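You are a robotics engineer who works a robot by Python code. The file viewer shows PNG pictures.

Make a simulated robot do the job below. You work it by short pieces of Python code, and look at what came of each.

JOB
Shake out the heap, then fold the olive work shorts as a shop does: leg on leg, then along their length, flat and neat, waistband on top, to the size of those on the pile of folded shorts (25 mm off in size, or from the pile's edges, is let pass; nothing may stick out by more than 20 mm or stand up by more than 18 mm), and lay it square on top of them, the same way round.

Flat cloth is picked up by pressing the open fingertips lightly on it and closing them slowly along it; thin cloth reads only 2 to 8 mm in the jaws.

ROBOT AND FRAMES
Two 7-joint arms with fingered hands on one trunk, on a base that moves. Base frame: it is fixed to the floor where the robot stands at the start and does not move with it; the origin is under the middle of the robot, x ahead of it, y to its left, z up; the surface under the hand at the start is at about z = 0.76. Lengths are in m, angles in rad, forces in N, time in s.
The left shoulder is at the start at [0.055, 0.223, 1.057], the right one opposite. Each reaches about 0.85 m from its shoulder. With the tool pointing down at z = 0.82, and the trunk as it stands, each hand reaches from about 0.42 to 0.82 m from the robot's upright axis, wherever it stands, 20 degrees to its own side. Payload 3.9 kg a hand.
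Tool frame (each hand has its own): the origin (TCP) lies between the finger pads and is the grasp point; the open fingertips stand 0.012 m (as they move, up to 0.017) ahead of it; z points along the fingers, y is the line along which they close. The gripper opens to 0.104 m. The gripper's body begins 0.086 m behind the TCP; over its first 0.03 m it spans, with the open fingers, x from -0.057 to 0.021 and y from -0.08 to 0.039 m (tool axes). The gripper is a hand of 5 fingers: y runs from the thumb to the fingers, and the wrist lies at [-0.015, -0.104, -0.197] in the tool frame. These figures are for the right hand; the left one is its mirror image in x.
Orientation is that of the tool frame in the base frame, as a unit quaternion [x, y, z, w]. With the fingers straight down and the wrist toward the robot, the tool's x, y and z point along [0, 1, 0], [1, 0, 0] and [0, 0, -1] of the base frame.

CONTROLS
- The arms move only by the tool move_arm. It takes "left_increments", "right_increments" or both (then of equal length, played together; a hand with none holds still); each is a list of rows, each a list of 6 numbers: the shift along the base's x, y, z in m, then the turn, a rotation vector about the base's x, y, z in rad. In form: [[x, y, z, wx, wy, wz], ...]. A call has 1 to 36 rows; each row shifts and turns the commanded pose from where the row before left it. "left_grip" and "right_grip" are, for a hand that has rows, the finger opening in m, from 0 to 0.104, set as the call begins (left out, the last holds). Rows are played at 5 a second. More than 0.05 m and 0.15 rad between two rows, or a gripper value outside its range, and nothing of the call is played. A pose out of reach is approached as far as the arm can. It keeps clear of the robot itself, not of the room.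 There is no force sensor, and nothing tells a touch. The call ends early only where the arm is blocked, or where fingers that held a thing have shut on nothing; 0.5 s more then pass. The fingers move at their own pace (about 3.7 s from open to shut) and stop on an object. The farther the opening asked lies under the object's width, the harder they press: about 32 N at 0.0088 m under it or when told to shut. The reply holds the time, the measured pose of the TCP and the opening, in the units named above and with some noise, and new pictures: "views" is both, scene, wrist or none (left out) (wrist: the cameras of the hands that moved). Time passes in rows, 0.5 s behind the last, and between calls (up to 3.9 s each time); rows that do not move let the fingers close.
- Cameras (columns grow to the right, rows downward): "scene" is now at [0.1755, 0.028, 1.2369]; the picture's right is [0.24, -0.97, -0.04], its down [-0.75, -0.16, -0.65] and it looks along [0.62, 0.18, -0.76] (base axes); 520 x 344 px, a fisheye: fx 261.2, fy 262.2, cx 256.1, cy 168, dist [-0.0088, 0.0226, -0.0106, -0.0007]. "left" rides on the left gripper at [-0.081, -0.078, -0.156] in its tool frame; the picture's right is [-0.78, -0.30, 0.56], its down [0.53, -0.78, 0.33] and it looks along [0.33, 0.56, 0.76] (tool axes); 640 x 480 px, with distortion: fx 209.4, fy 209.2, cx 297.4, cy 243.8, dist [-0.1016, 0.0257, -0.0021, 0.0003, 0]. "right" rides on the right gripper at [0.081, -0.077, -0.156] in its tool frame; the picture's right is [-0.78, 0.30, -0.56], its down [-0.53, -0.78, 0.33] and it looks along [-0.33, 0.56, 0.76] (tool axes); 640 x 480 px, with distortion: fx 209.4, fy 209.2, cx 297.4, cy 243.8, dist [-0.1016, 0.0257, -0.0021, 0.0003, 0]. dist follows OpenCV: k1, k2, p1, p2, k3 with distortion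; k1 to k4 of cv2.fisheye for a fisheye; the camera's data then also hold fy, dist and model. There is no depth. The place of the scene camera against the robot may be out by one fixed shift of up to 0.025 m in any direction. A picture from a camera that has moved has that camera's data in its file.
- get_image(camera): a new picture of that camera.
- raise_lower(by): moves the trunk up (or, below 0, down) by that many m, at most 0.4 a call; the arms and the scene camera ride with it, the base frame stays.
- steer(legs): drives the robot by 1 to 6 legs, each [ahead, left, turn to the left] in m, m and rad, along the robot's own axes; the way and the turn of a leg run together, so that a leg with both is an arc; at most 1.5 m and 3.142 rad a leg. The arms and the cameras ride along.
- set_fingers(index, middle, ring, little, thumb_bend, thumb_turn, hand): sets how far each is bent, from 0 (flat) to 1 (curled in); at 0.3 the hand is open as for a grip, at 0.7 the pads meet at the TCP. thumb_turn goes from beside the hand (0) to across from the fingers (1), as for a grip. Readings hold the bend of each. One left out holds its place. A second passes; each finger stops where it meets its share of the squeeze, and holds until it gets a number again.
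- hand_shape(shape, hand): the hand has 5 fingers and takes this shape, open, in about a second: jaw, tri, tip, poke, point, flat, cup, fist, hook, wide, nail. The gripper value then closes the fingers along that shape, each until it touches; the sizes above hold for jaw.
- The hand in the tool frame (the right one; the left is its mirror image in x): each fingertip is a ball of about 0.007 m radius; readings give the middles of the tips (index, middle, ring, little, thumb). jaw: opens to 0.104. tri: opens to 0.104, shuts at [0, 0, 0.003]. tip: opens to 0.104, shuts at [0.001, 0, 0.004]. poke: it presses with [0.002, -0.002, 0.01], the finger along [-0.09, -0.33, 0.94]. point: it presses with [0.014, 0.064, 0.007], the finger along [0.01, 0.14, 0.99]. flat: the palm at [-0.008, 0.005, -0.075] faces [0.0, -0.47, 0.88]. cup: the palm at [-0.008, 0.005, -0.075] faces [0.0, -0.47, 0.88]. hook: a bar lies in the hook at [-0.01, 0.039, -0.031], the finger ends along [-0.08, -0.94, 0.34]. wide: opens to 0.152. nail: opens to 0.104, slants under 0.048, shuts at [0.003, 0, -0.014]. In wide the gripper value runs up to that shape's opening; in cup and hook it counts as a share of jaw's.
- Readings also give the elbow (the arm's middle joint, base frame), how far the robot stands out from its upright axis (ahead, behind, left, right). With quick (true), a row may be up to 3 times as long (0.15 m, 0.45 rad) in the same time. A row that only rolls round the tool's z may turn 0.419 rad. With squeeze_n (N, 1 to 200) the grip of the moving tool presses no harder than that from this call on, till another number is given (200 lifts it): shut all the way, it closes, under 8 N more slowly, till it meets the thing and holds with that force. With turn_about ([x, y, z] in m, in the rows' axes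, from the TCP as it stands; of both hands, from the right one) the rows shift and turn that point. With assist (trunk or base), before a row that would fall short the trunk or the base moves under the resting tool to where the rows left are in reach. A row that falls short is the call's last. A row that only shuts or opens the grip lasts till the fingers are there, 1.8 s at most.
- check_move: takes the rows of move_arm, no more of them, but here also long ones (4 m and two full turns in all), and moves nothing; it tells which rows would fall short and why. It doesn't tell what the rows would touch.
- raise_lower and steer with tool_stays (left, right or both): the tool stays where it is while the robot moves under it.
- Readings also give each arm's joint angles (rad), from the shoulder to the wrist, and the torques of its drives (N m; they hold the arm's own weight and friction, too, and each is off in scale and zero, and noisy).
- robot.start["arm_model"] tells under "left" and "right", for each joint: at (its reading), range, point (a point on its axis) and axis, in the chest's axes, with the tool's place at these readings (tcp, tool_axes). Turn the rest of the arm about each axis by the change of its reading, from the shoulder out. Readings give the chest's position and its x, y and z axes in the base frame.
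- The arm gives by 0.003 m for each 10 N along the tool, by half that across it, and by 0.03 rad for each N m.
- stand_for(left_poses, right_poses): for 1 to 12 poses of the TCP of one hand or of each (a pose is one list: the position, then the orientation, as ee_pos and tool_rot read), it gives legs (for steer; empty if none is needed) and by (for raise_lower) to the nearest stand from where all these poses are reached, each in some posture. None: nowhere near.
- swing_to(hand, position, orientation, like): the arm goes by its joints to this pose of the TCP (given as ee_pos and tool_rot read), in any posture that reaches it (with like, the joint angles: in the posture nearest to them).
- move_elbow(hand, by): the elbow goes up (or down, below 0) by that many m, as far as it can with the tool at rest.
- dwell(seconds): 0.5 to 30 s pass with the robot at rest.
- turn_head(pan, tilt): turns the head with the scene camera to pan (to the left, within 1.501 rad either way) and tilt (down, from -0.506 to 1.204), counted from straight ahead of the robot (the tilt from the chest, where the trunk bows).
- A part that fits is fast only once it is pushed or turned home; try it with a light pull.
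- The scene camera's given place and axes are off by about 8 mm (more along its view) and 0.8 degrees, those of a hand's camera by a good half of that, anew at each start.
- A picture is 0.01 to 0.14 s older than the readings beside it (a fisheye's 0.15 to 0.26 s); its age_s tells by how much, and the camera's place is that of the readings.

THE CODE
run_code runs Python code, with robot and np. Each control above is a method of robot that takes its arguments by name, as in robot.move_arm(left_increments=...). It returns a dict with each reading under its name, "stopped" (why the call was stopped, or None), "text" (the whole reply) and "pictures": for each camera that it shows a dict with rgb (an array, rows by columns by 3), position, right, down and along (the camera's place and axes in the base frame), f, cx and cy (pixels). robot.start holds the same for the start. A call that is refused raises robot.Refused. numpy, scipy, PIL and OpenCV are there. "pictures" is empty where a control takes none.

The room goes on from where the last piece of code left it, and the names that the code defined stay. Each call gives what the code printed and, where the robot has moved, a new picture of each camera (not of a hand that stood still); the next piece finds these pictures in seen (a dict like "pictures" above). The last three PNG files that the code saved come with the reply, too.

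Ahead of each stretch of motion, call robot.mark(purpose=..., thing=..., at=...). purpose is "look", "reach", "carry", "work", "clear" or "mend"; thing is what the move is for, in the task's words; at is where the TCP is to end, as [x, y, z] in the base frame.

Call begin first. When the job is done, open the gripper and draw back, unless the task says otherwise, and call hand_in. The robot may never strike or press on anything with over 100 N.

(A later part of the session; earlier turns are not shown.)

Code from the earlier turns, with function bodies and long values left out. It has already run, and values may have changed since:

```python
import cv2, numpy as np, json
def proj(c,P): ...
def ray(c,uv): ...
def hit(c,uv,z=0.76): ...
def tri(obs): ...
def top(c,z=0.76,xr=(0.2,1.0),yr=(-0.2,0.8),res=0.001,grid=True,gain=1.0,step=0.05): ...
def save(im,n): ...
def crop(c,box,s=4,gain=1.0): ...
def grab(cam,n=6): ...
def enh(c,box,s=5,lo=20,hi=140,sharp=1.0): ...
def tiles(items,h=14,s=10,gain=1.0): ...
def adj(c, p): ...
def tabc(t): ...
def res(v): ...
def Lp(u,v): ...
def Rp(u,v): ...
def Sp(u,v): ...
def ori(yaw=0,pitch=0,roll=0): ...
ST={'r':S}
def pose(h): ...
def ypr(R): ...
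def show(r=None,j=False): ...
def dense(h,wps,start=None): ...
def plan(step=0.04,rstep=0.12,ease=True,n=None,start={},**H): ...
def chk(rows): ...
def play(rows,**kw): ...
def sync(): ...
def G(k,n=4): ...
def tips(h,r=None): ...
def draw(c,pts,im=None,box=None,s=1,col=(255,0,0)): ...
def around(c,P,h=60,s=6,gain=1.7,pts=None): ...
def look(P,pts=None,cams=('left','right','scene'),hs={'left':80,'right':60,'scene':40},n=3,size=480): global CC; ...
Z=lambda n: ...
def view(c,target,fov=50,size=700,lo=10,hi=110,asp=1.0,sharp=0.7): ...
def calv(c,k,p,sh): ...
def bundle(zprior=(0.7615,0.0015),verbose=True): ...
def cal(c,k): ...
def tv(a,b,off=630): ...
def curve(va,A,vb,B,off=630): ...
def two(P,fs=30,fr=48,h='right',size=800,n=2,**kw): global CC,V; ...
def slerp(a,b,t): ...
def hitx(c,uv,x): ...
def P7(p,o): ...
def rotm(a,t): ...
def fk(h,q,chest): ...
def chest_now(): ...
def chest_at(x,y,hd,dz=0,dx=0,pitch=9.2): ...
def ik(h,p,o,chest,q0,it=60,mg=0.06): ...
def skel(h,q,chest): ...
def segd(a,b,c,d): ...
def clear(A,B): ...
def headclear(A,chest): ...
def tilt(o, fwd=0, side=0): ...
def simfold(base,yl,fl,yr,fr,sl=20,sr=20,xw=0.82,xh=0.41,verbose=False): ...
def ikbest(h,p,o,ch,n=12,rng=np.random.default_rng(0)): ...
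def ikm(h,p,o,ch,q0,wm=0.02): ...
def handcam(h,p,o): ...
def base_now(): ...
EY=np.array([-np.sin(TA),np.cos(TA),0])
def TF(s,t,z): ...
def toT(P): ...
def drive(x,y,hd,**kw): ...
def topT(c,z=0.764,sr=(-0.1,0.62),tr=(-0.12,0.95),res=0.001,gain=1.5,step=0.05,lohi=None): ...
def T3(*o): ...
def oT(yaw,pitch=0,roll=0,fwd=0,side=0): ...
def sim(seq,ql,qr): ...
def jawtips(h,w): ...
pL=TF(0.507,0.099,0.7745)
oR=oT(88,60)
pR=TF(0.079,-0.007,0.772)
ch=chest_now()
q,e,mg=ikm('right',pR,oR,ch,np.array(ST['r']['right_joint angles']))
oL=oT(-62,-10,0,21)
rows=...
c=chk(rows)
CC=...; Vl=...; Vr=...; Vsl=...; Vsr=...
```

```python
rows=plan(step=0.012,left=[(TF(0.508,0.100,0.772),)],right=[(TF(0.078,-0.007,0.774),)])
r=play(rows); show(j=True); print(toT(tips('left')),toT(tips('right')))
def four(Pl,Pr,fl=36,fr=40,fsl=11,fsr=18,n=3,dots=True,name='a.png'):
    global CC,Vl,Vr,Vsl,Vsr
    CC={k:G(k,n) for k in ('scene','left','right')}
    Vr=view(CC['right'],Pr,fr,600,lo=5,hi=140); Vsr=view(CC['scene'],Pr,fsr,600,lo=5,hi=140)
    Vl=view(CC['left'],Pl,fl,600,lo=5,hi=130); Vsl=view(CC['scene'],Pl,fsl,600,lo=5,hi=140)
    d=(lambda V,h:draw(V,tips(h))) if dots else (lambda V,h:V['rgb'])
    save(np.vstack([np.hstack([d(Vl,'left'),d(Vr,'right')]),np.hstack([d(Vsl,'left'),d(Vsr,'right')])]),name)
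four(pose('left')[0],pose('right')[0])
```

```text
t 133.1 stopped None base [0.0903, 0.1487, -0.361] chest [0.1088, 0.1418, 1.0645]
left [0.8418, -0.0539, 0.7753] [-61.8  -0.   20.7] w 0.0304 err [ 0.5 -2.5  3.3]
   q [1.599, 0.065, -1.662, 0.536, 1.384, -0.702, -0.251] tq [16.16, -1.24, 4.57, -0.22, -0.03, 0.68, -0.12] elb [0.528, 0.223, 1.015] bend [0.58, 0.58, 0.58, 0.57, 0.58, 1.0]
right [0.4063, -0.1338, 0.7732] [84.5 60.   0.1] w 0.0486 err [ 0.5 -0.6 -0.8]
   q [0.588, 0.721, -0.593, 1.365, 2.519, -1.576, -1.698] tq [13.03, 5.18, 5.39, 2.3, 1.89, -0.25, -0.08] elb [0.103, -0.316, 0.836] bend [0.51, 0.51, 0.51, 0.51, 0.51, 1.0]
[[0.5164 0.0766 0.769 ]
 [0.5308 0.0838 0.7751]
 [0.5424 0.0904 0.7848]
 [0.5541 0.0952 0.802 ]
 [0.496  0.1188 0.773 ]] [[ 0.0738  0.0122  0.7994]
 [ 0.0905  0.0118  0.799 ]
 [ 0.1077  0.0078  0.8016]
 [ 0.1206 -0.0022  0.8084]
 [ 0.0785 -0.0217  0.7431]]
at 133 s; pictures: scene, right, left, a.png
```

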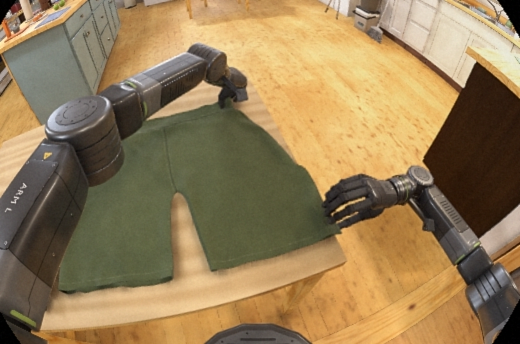

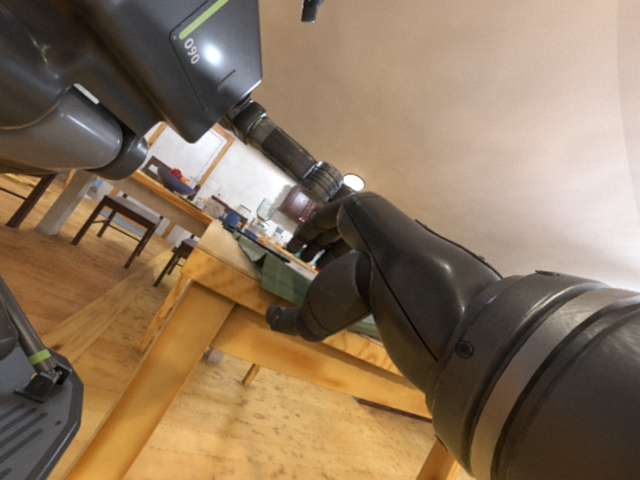

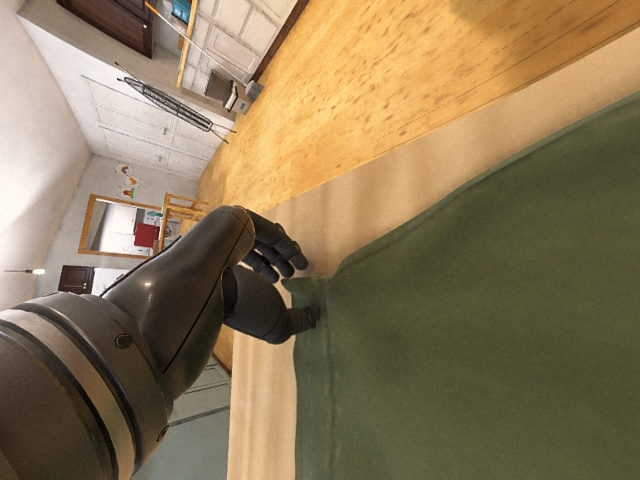

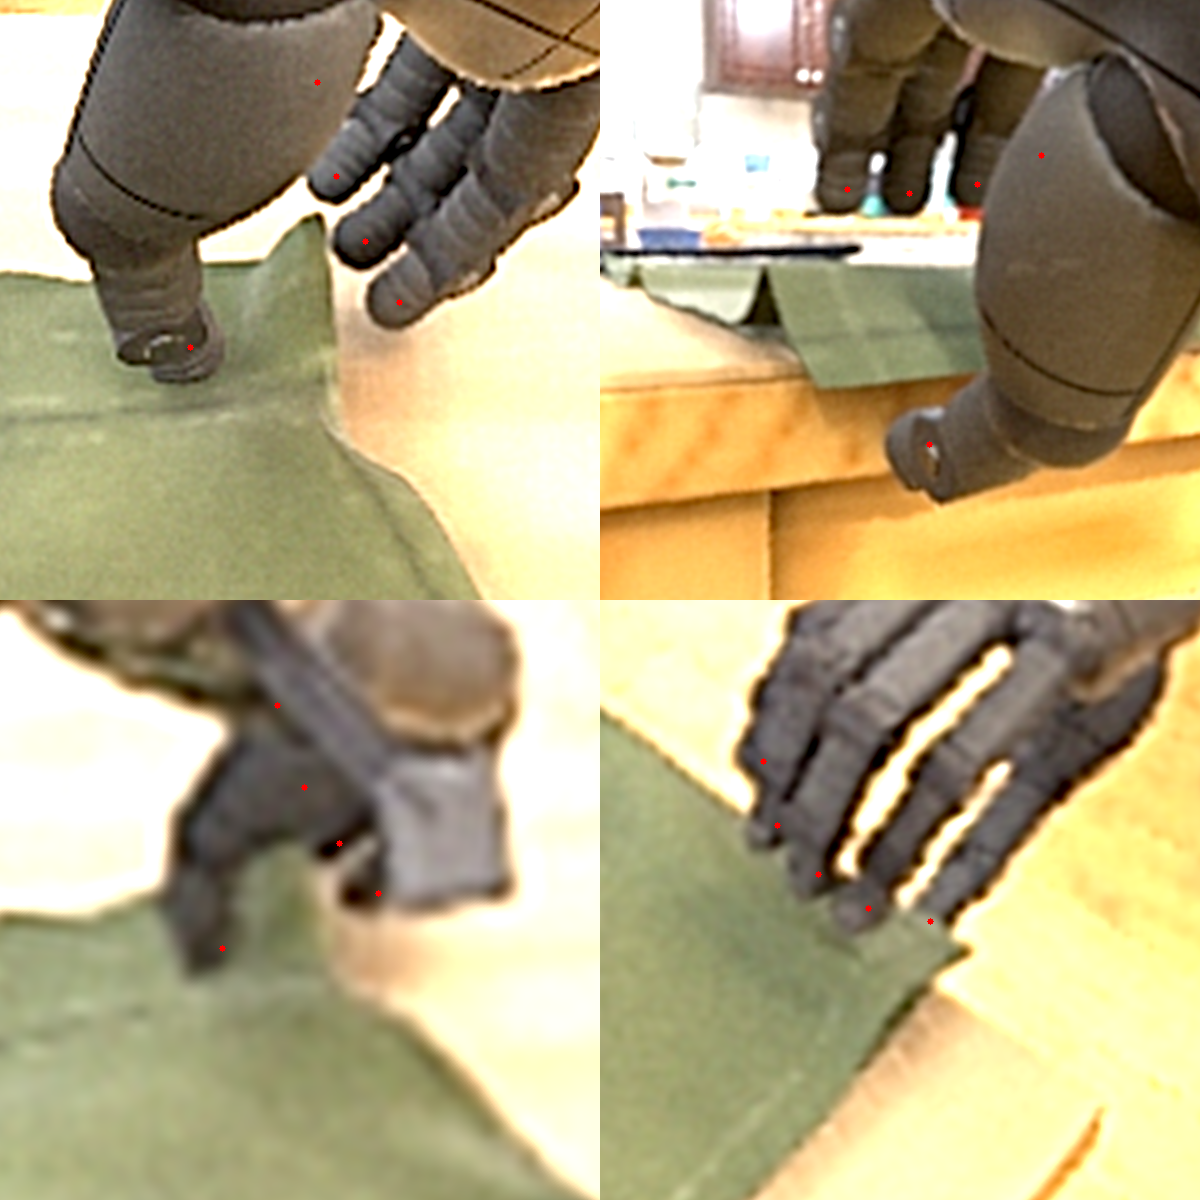

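```python
rows=plan(n=5,ease=False,left=[(TF(0.509,0.104,0.7728),)],right=[(TF(0.078,-0.003,0.7775),)])
rows['right'][:,1]=0; rows['right'][:,0]=0; rows['right'][0,:2]=(0.004*EY)[:2]
rows={h:np.vstack([v,Z(4)]) for h,v in rows.items()}
r=play(rows,left_grip=0.0,right_grip=0.0); show(j=True); print(r['left_fingertips'],r['right_fingertips'])
four(pose('left')[0],pose('right')[0],dots=False)
```

```text
t 135.3 stopped None base [0.0903, 0.1487, -0.36] chest [0.109, 0.1418, 1.0644]
left [0.8424, -0.0495, 0.7759] [-61.8  -0.2  20.7] w 0.0 err [-0.1 -2.   3.1]
   q [1.602, 0.082, -1.663, 0.56, 1.379, -0.705, -0.243] tq [16.3, -0.97, 4.63, -0.64, 0.02, 0.56, -0.04] elb [0.53, 0.228, 1.016] bend [0.69, 0.7, 0.72, 0.72, 0.7, 1.0]
right [0.4064, -0.1294, 0.7773] [84.5 60.   0.1] w 0.0 err [ 0.4 -0.2 -0.2]
   q [0.583, 0.723, -0.59, 1.391, 2.519, -1.559, -1.686] tq [12.11, 5.13, 5.63, 2.46, 1.76, -0.25, -0.08] elb [0.102, -0.316, 0.835] bend [0.7, 0.71, 0.72, 0.72, 0.66, 1.0]
[[-0.0073, 0.0043, 0.0056], [0.0082, 0.0038, 0.005], [0.0274, -0.0009, 0.0005], [0.0427, 0.0025, -0.0123], [0.0001, -0.0072, 0.0038]] [[0.0059, 0.0004, 0.0046], [-0.0108, 0.0011, 0.0033], [-0.0274, -0.0007, 0.0011], [-0.0426, 0.0021, -0.0114], [0.0002, -0.0126, 0.0029]]
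at 136 s; pictures: scene, right, left, a.png
```

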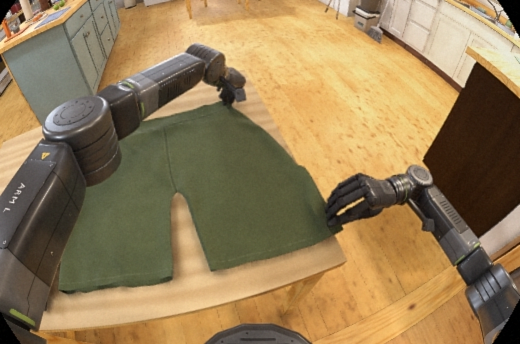

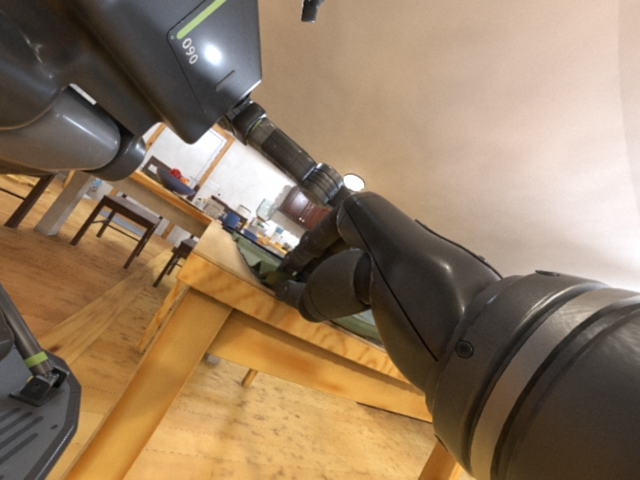

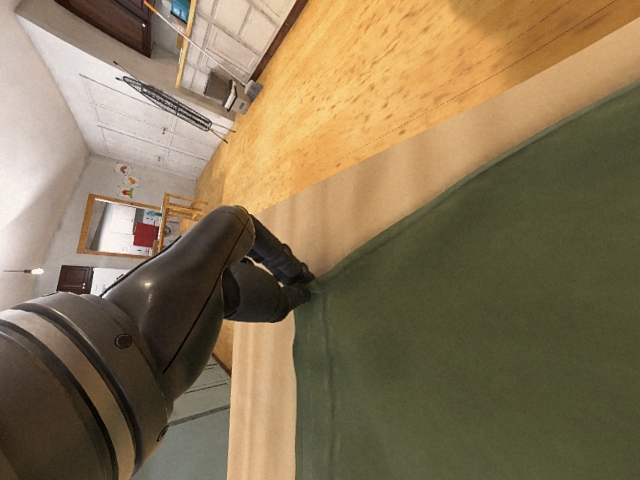

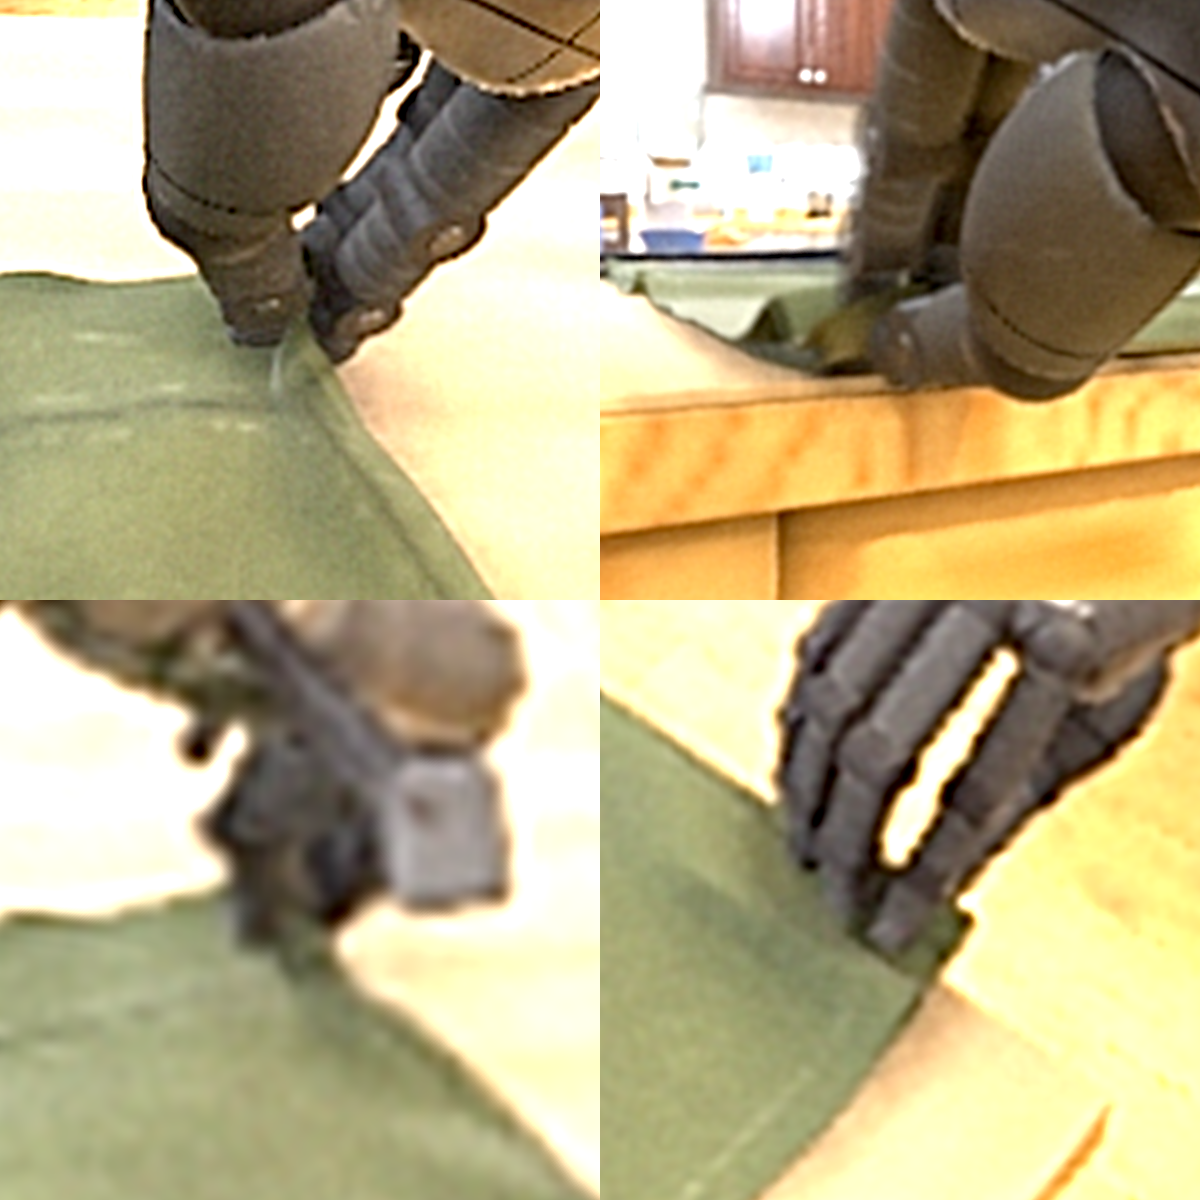

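```python
rows=plan(step=0.025,rstep=0.09,left=[(TF(0.507,0.113,0.822),),(TF(0.506,0.137,0.868),oT(-64,-8,0,20)),(TF(0.505,0.163,0.895),oT(-66,-5,0,20))],
 right=[(TF(0.080,0.03,0.885),oT(88,45)),(TF(0.082,0.09,0.963),oT(88,25)),(TF(0.083,0.16,1.008),oT(88,8))])
print(len(rows['left'])); c=chk(rows)
if 'every row' in c['text']:
    robot.mark(purpose='work',thing='olive shorts: fold leg on leg',at=list(map(float,TF(0.10,0.56,0.785))))
    r=play(rows); show(j=True)
```

```text
14
every row is in reach
left fingertips at the last pose, as now bent (base frame): [[0.838, 0.006, 0.891], [0.855, 0.01, 0.896], [0.864, 0.021, 0.906], [0.875, 0.023, 0.923], [0.844, 0.017, 0.895]]
right fingertips at the last pose, as now bent (base frame): [[0.415, 0.037, 1.004], [0.432, 0.033, 1.004], [0.449, 0.03, 1.007], [0.464, 0.029, 1.02], [0.42, 0.023, 1.004]]
t 141.8 stopped None base [0.0903, 0.1487, -0.361] chest [0.1106, 0.1428, 1.0639]
left [0.8412, 0.0104, 0.8967] [-67.1   2.9  19.9] w 0.0 err [-0.7 -1.2  1.7]
   q [1.812, 0.398, -1.656, 0.979, 1.497, -0.813, -0.271] tq [17.85, -0.27, 8.43, -0.51, -0.18, 1.06, -0.06] elb [0.551, 0.329, 1.083] bend [0.7, 0.7, 0.72, 0.72, 0.7, 1.0]
right [0.4216, 0.0325, 1.0076] [84.3  8.1  0.3] w 0.0 err [ 1.1 -0.7 -0.4]
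   q [1.607, 0.513, -0.974, 1.976, 1.962, -1.361, -0.328] tq [15.96, 1.11, 7.69, -0.99, 0.86, 0.88, -0.05] elb [0.286, -0.32, 1.034] bend [0.69, 0.71, 0.72, 0.72, 0.7, 1.0]
at 142 s; pictures: scene, right, left
```

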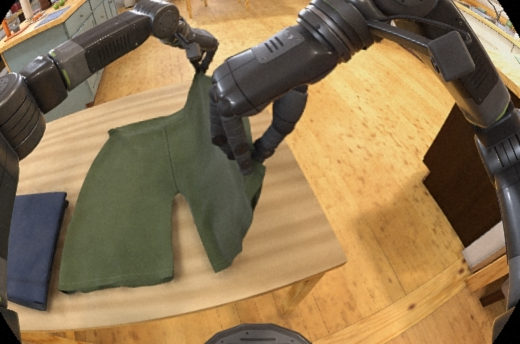

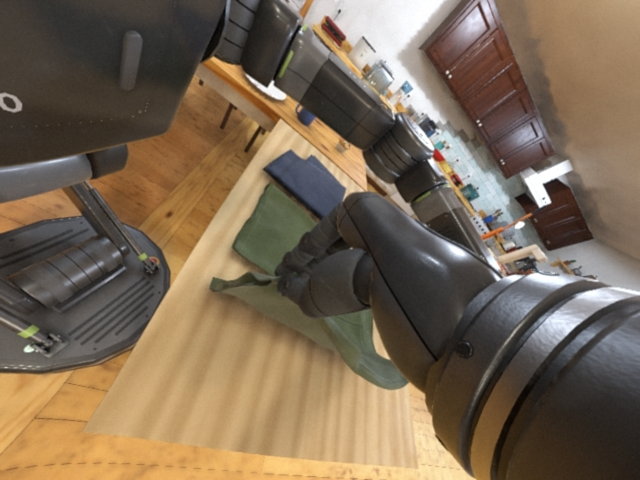

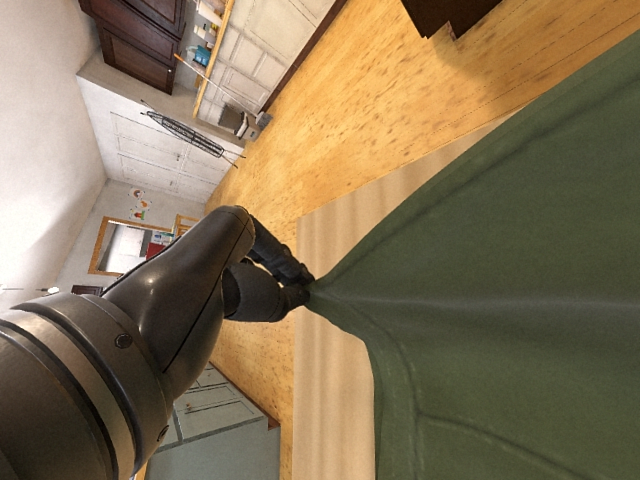

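```python
b,a=base_now(); tgt=b+0.235*EY[:2]
r=drive(tgt[0],tgt[1],np.degrees(a)); show(); print(toT(pose('left')[0]),toT(pose('right')[0]))
CC={k:G(k,4) for k in ('scene','left','right')}
save(topT(CC['scene'],tr=(0.1,0.75),sr=(-0.02,0.62),res=0.0008),'a.png')
```

```text
leg [-0.07   0.224 -0.   ] -> [0.1092, 0.3852, -0.362] None [0.79, 0.42, 0.4, 0.44]
t 144.1 stopped None base [0.1092, 0.3852, -0.362] chest [0.1251, 0.379, 1.0639]
left [0.856, 0.2476, 0.8967] [-67.1   3.   19.9] w 0.0 err [-0.7 -1.2  1.7]
right [0.4362, 0.2692, 1.0076] [84.5  8.   0.3] w 0.0 err [ 1.1 -0.7 -0.4]
[0.5053 0.3994 0.8967] [0.085  0.3965 1.0076]
at 145 s; pictures: scene, right, left, a.png
```

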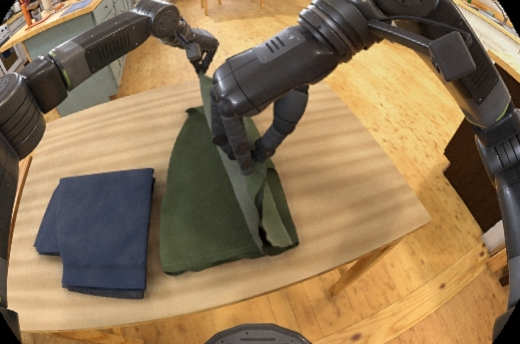

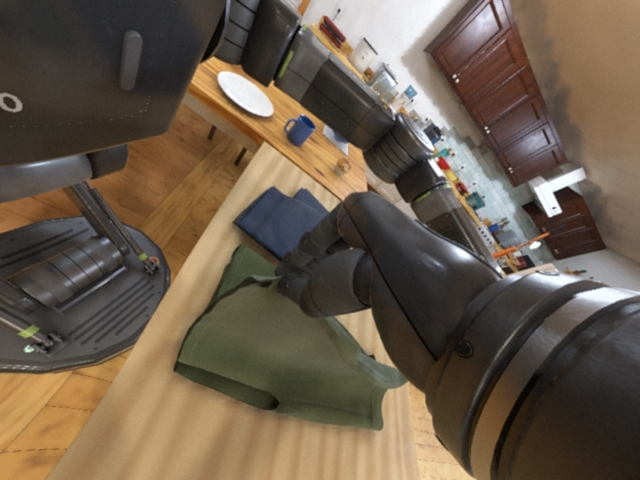

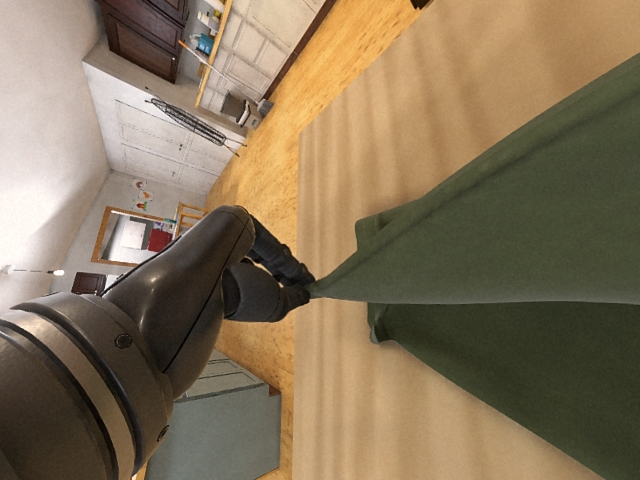

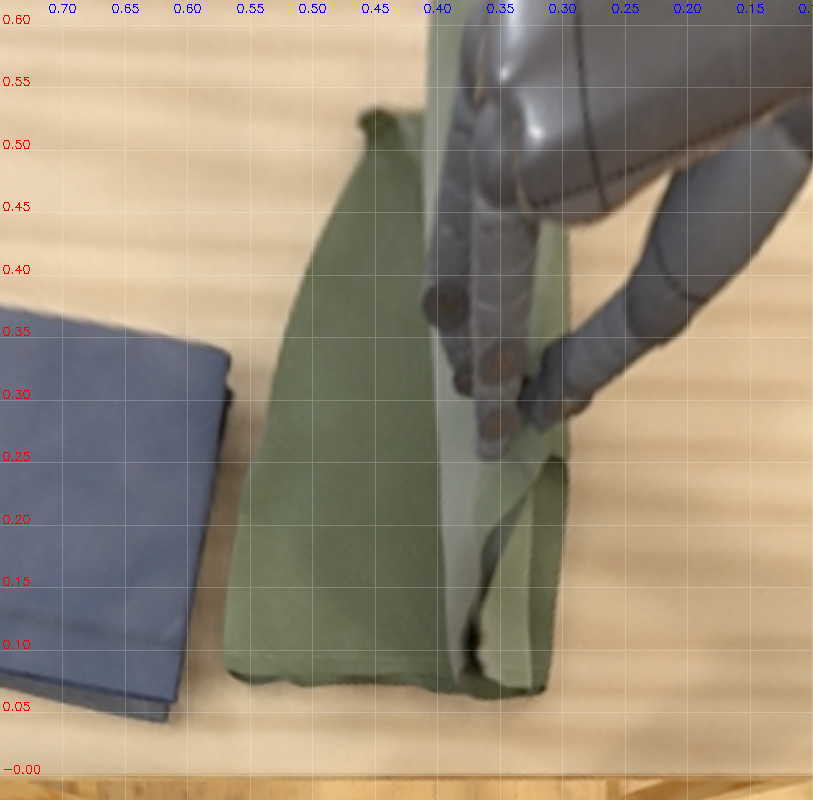

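```python
WL=[(TF(0.510,0.418,0.865),oT(-70,3,0,20)),(TF(0.516,0.434,0.83),oT(-73,10,0,21)),(TF(0.519,0.441,0.80),oT(-75,15,0,22))]
WR=[(TF(0.088,0.47,0.95),oT(88,2)),(TF(0.090,0.525,0.875),oT(90,-6)),(TF(0.092,0.548,0.808),oT(90,-12))]
base=(*base_now()[0],np.degrees(base_now()[1]))
sim([(tuple(np.round(base,3)),a,b) for a,b in zip(WL,WR)],np.array(ST['r']['left_joint angles']),np.array(ST['r']['right_joint angles']))
rows=plan(step=0.022,rstep=0.09,left=WL,right=WR)
print(len(rows['left'])); c=chk(rows)
if 'every row' in c['text']:
    r=play(rows); show(j=True)
    CC={k:G(k,4) for k in ('scene','left','right')}
    save(topT(CC['scene'],tr=(0.2,0.75),sr=(-0.02,0.62),res=0.0008,z=0.768),'a.png')
```

```text
(np.float64(0.109), np.float64(0.385), np.float64(-20.741)) L 0.000 0.91 R 0.000 0.54 clr 0.157 head 0.314 0.089 elbz 1.03 1.04
(np.float64(0.109), np.float64(0.385), np.float64(-20.741)) L 0.000 0.95 R 0.000 0.51 clr 0.114 head 0.319 0.086 elbz 0.99 1.04
(np.float64(0.109), np.float64(0.385), np.float64(-20.741)) L 0.000 0.89 R 0.000 0.39 clr 0.099 head 0.312 0.097 elbz 0.95 1.02
14
every row is in reach
left fingertips at the last pose, as now bent (base frame): [[0.868, 0.282, 0.797], [0.884, 0.283, 0.804], [0.895, 0.294, 0.812], [0.905, 0.298, 0.829], [0.875, 0.293, 0.799]]
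right fingertips at the last pose, as now bent (base frame): [[0.446, 0.422, 0.803], [0.464, 0.419, 0.803], [0.481, 0.417, 0.806], [0.496, 0.421, 0.819], [0.452, 0.412, 0.806]]
t 149.4 stopped None base [0.1092, 0.3852, -0.362] chest [0.125, 0.3801, 1.0645]
left [0.8713, 0.2866, 0.8021] [-82.7  19.3  23.6] w 0.0 err [-0.8 -1.8  2.1]
   q [1.405, 0.576, -1.299, 0.991, 1.854, -0.532, -1.105] tq [16.5, 1.83, 8.06, 1.13, 0.16, 1.1, -0.02] elb [0.55, 0.629, 0.974] bend [0.7, 0.7, 0.72, 0.72, 0.7, 1.0]
right [0.4531, 0.4195, 0.8075] [ 86.5 -11.7   0.3] w 0.0 err [ 1.1 -0.5 -0.5]
   q [1.52, -0.009, -1.496, 1.759, 1.438, -1.244, -0.127] tq [16.01, -0.1, 8.4, 0.36, 0.29, 0.56, -0.05] elb [0.387, 0.064, 0.993] bend [0.69, 0.71, 0.72, 0.72, 0.71, 1.0]
at 149 s; pictures: scene, right, left, a.png
```

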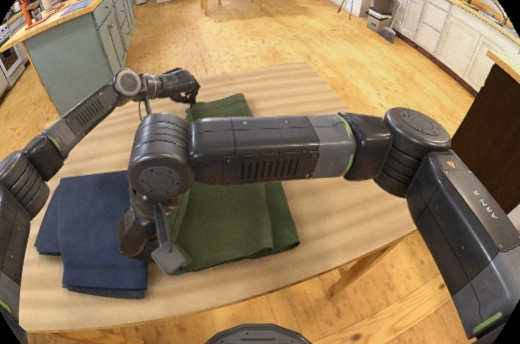

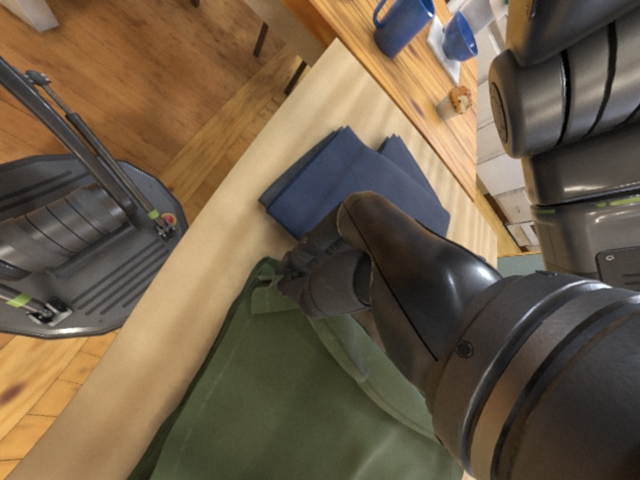

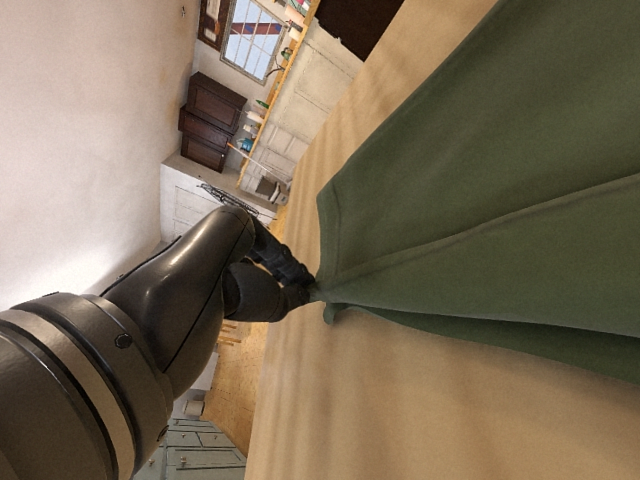

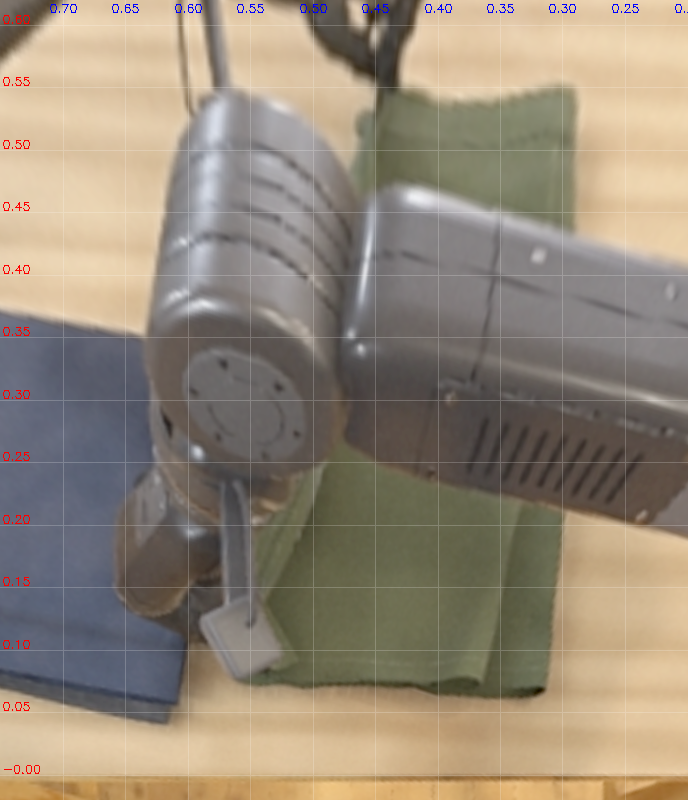

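```python
save(view(CC['right'],TF(0.2,0.46,0.77),85,900,lo=5,hi=120,asp=1.2)['rgb'],'a.png')
save(view(CC['left'],TF(0.40,0.44,0.78),85,900,lo=5,hi=120,asp=1.2)['rgb'],'b.png')
save(np.hstack([topT(CC['right'],tr=(0.3,0.65),sr=(0.0,0.6),res=0.0007,z=0.768,lohi=(5,130),gain=1.1),topT(CC['left'],tr=(0.22,0.57),sr=(0.0,0.6),res=0.0007,z=0.768,lohi=(5,130),gain=1.1)]),'c.png')
```

```text
at 149 s; pictures: a.png, b.png, c.png
```

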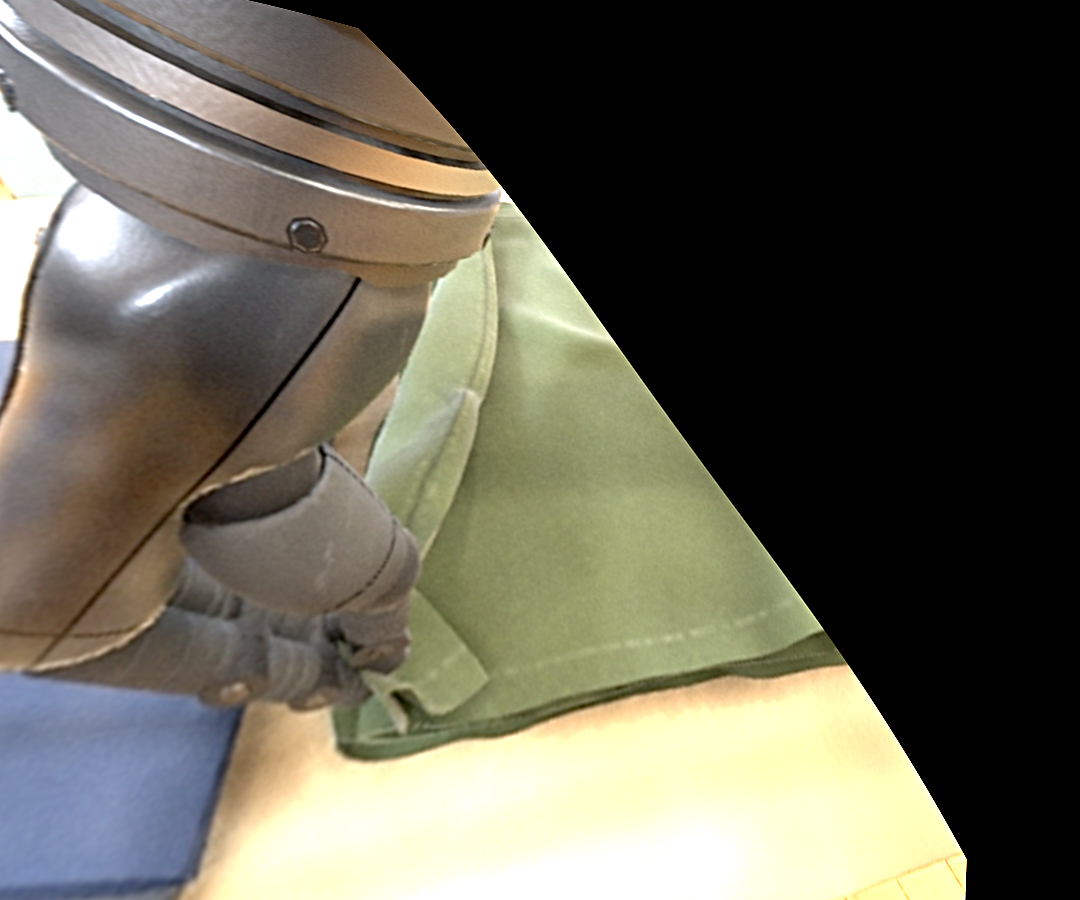

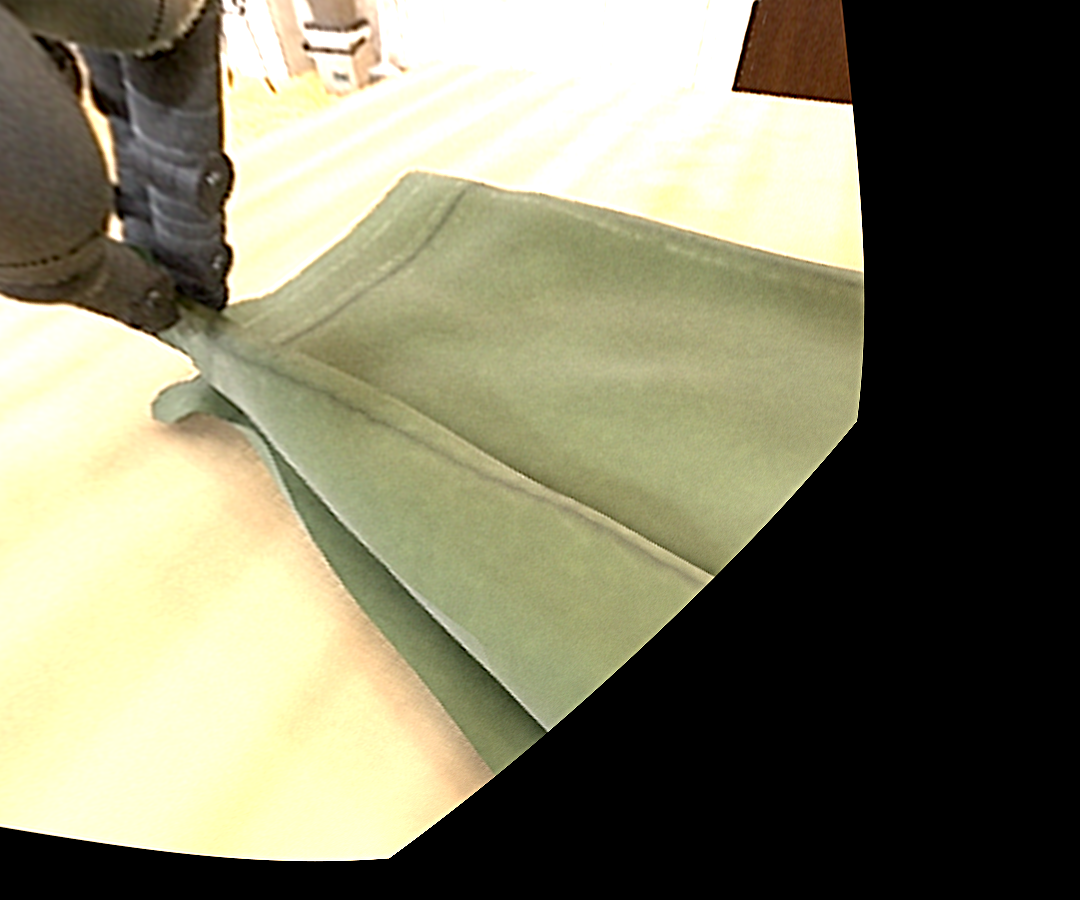

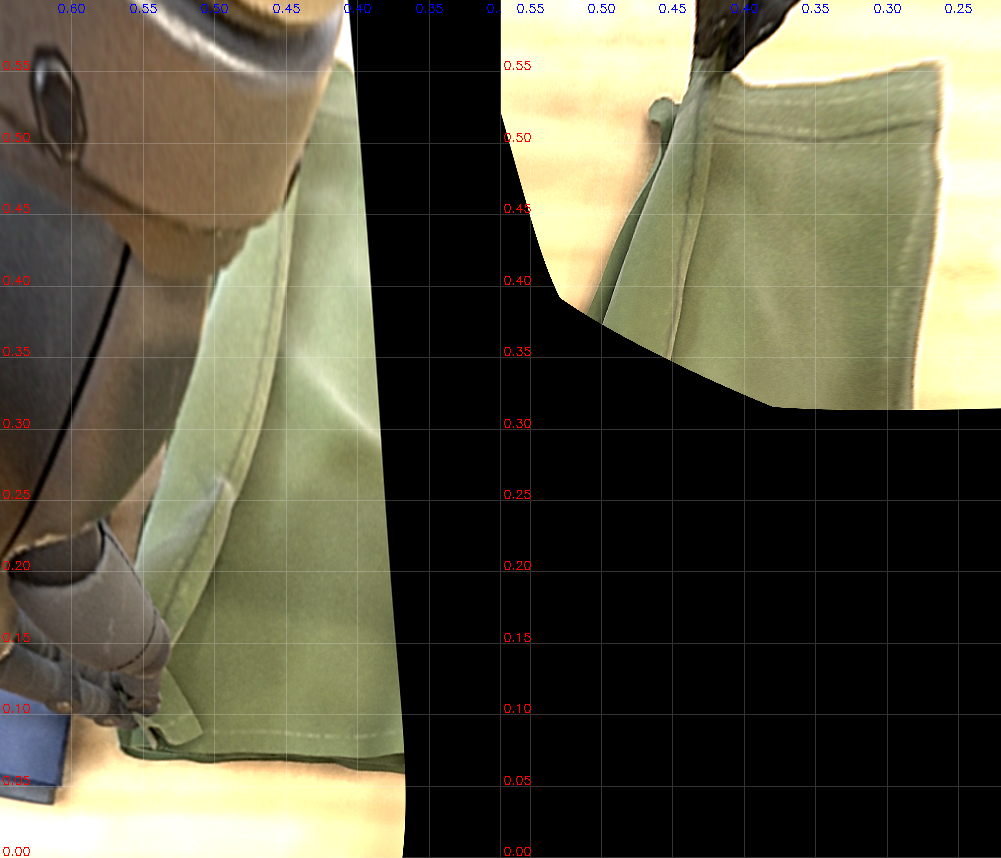

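```python
WL=[(TF(0.514,0.415,0.845),oT(-72,8,0,21)),(TF(0.510,0.38,0.885),oT(-70,3,0,20)),(TF(0.508,0.355,0.90),oT(-68,0,0,20))]
WR=[(TF(0.089,0.49,0.89),oT(90,-8)),(TF(0.086,0.41,0.965),oT(88,-3)),(TF(0.084,0.36,0.998),oT(88,0))]
rows=plan(step=0.028,rstep=0.09,left=WL,right=WR)
c=chk(rows)
if 'every row' in c['text']:
    robot.mark(purpose='mend',thing='upper leg of the shorts: lay it back onto the lower leg',at=list(map(float,TF(0.09,0.535,0.785))))
    r=play(rows); show()
    CC={k:G(k,4) for k in ('scene','left','right')}
    Vs=view(CC['scene'],TF(0.15,0.33,0.78),40,700,lo=5,hi=130); Vr=view(CC['right'],TF(0.15,0.33,0.78),55,700,lo=5,hi=130)
    save(np.hstack([Vs['rgb'],Vr['rgb']]),'a.png')
```

```text
every row is in reach
left fingertips at the last pose, as now bent (base frame): [[0.852, 0.197, 0.896], [0.868, 0.2, 0.902], [0.878, 0.211, 0.911], [0.889, 0.214, 0.928], [0.858, 0.209, 0.9]]
right fingertips at the last pose, as now bent (base frame): [[0.428, 0.237, 0.992], [0.445, 0.232, 0.993], [0.462, 0.229, 0.996], [0.477, 0.23, 1.009], [0.434, 0.226, 0.995]]
t 153.0 stopped None base [0.1092, 0.3852, -0.362] chest [0.1248, 0.3783, 1.0645]
left [0.8555, 0.2002, 0.9021] [-70.4   7.1  20.2] w 0.0 err [-0.6 -3.   2.1]
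right [0.4342, 0.2325, 0.9969] [84.4  0.1  0.5] w 0.0 err [ 1.1 -0.3 -1.1]
at 153 s; pictures: scene, right, left, a.png
```

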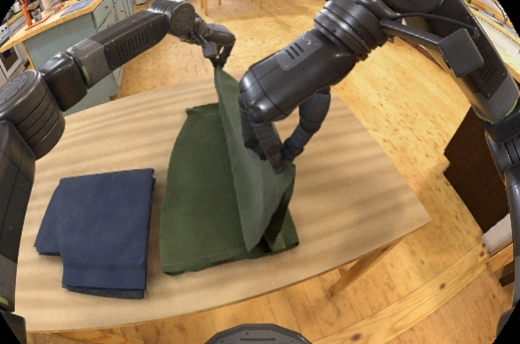

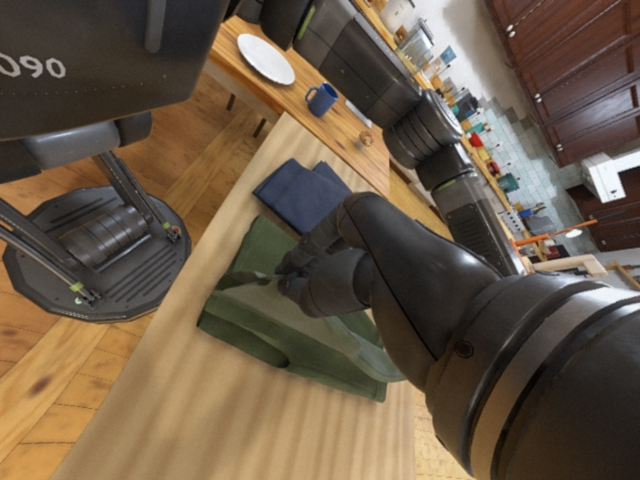

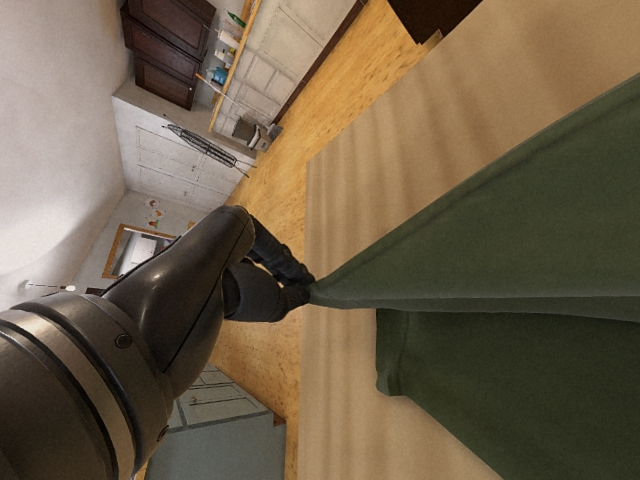

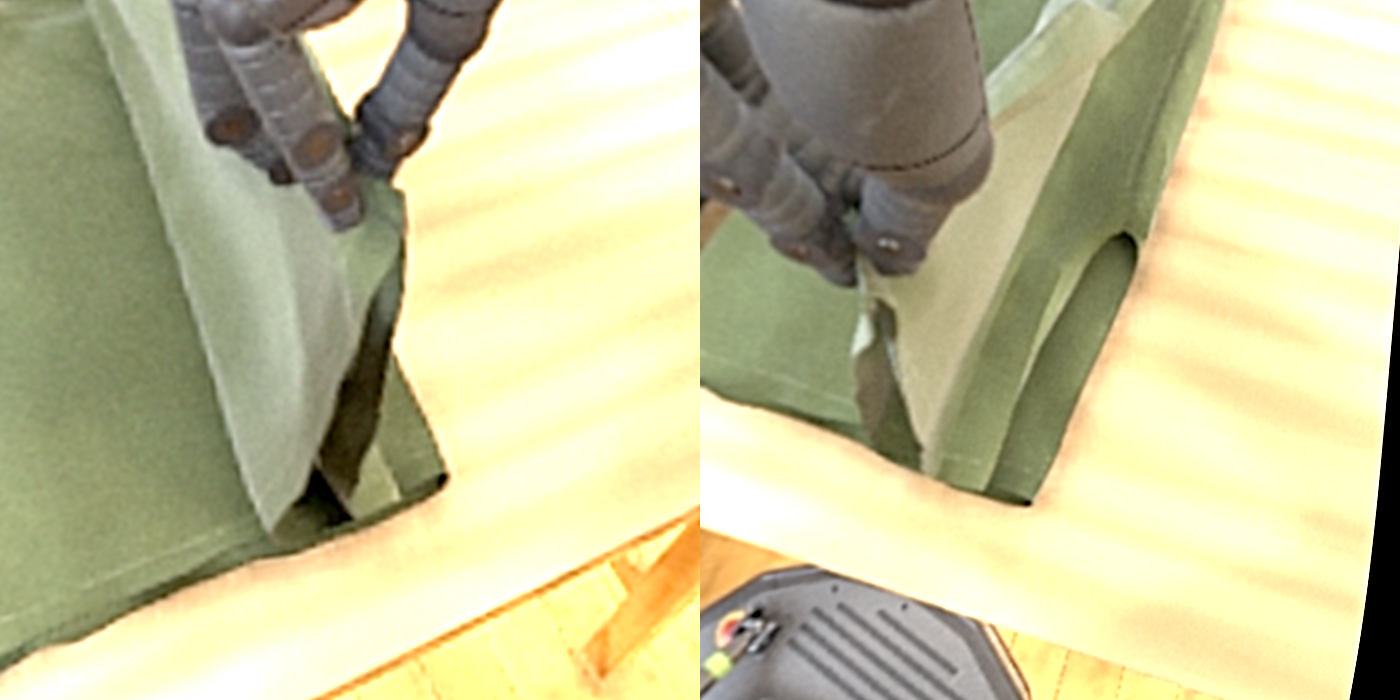

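```python
print('upper inner',T3((Vs,(403,500)),(Vr,(286,490))),'lower inner',T3((Vs,(446,484)),(Vr,(331,504))),'bend',T3((Vs,(352,517)),(Vr,(237,480))))
print(toT(hit(Vr,[(286,490),(331,504),(440,250),(425,232),(237,480)],0.768)))
Vs=view(CC['scene'],TF(0.08,0.34,0.8),24,700,lo=5,hi=130); Vr=view(CC['right'],TF(0.08,0.34,0.78),28,700,lo=5,hi=130)
save(np.hstack([Vs['rgb'],Vr['rgb']]),'a.png')
```

```text
upper inner (array([0.0637, 0.3409, 0.7716]), array([0.0017, 0.0017])) lower inner (array([0.065 , 0.3151, 0.7626]), array([0.0017, 0.0017])) bend (array([0.0613, 0.3681, 0.7811]), array([0.0039, 0.0039]))
[[0.0626 0.3406 0.768 ]
 [0.0628 0.3139 0.768 ]
 [0.2388 0.2964 0.768 ]
 [0.249  0.3092 0.768 ]
 [0.0597 0.369  0.768 ]]
at 153 s; pictures: a.png
```

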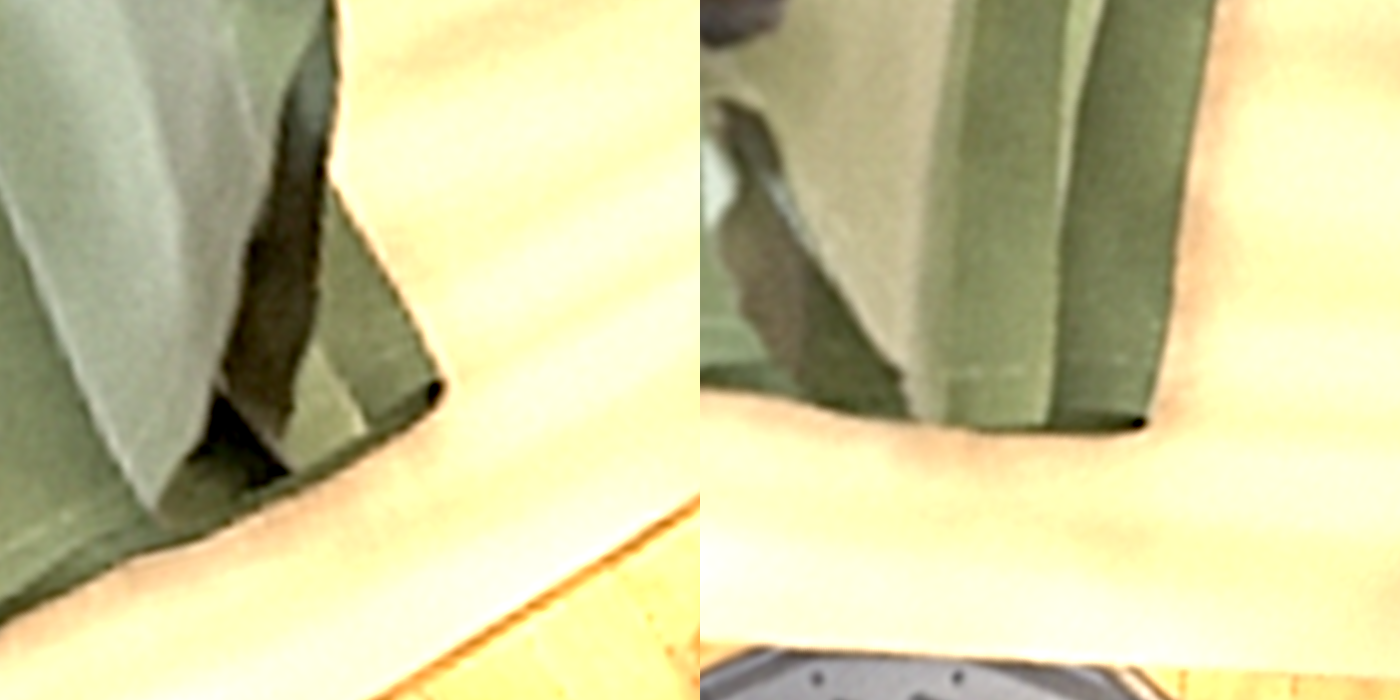

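```python
WL=[(TF(0.508,0.335,0.908),),(TF(0.509,0.335,0.895),),(TF(0.513,0.368,0.862),oT(-70,5,0,20))]
WR=[(TF(0.084,0.322,1.018),),(TF(0.085,0.328,0.99),),(TF(0.088,0.392,0.925),oT(88,-4))]
rows=plan(step=0.016,rstep=0.09,left=WL,right=WR)
c=chk(rows)
if 'every row' in c['text']:
    r=play(rows); show()
    CC={k:G(k,3) for k in ('scene','left','right')}
    Vs=view(CC['scene'],TF(0.15,0.33,0.78),40,700,lo=5,hi=130); Vr=view(CC['right'],TF(0.13,0.33,0.77),60,700,lo=5,hi=130)
    save(np.hstack([Vs['rgb'],Vr['rgb']]),'a.png')
    save(topT(CC['right'],tr=(0.22,0.62),sr=(0.0,0.6),res=0.0007,z=0.768,lohi=(5,130),gain=1.1),'b.png')
```

```text
every row is in reach
left fingertips at the last pose, as now bent (base frame): [[0.858, 0.209, 0.858], [0.874, 0.212, 0.864], [0.884, 0.223, 0.873], [0.895, 0.226, 0.89], [0.864, 0.221, 0.861]]
right fingertips at the last pose, as now bent (base frame): [[0.433, 0.268, 0.919], [0.451, 0.264, 0.92], [0.468, 0.261, 0.923], [0.483, 0.262, 0.936], [0.439, 0.258, 0.923]]
t 156.2 stopped None base [0.1092, 0.3852, -0.362] chest [0.1249, 0.3784, 1.064]
left [0.8609, 0.2141, 0.8639] [-74.   10.9  20.6] w 0.0 err [-0.9 -1.7  1.9]
right [0.4398, 0.2642, 0.9244] [84.5 -3.7  0.3] w 0.0 err [ 0.8 -0.3 -0.6]
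at 157 s; pictures: scene, right, left, a.png, b.png
```

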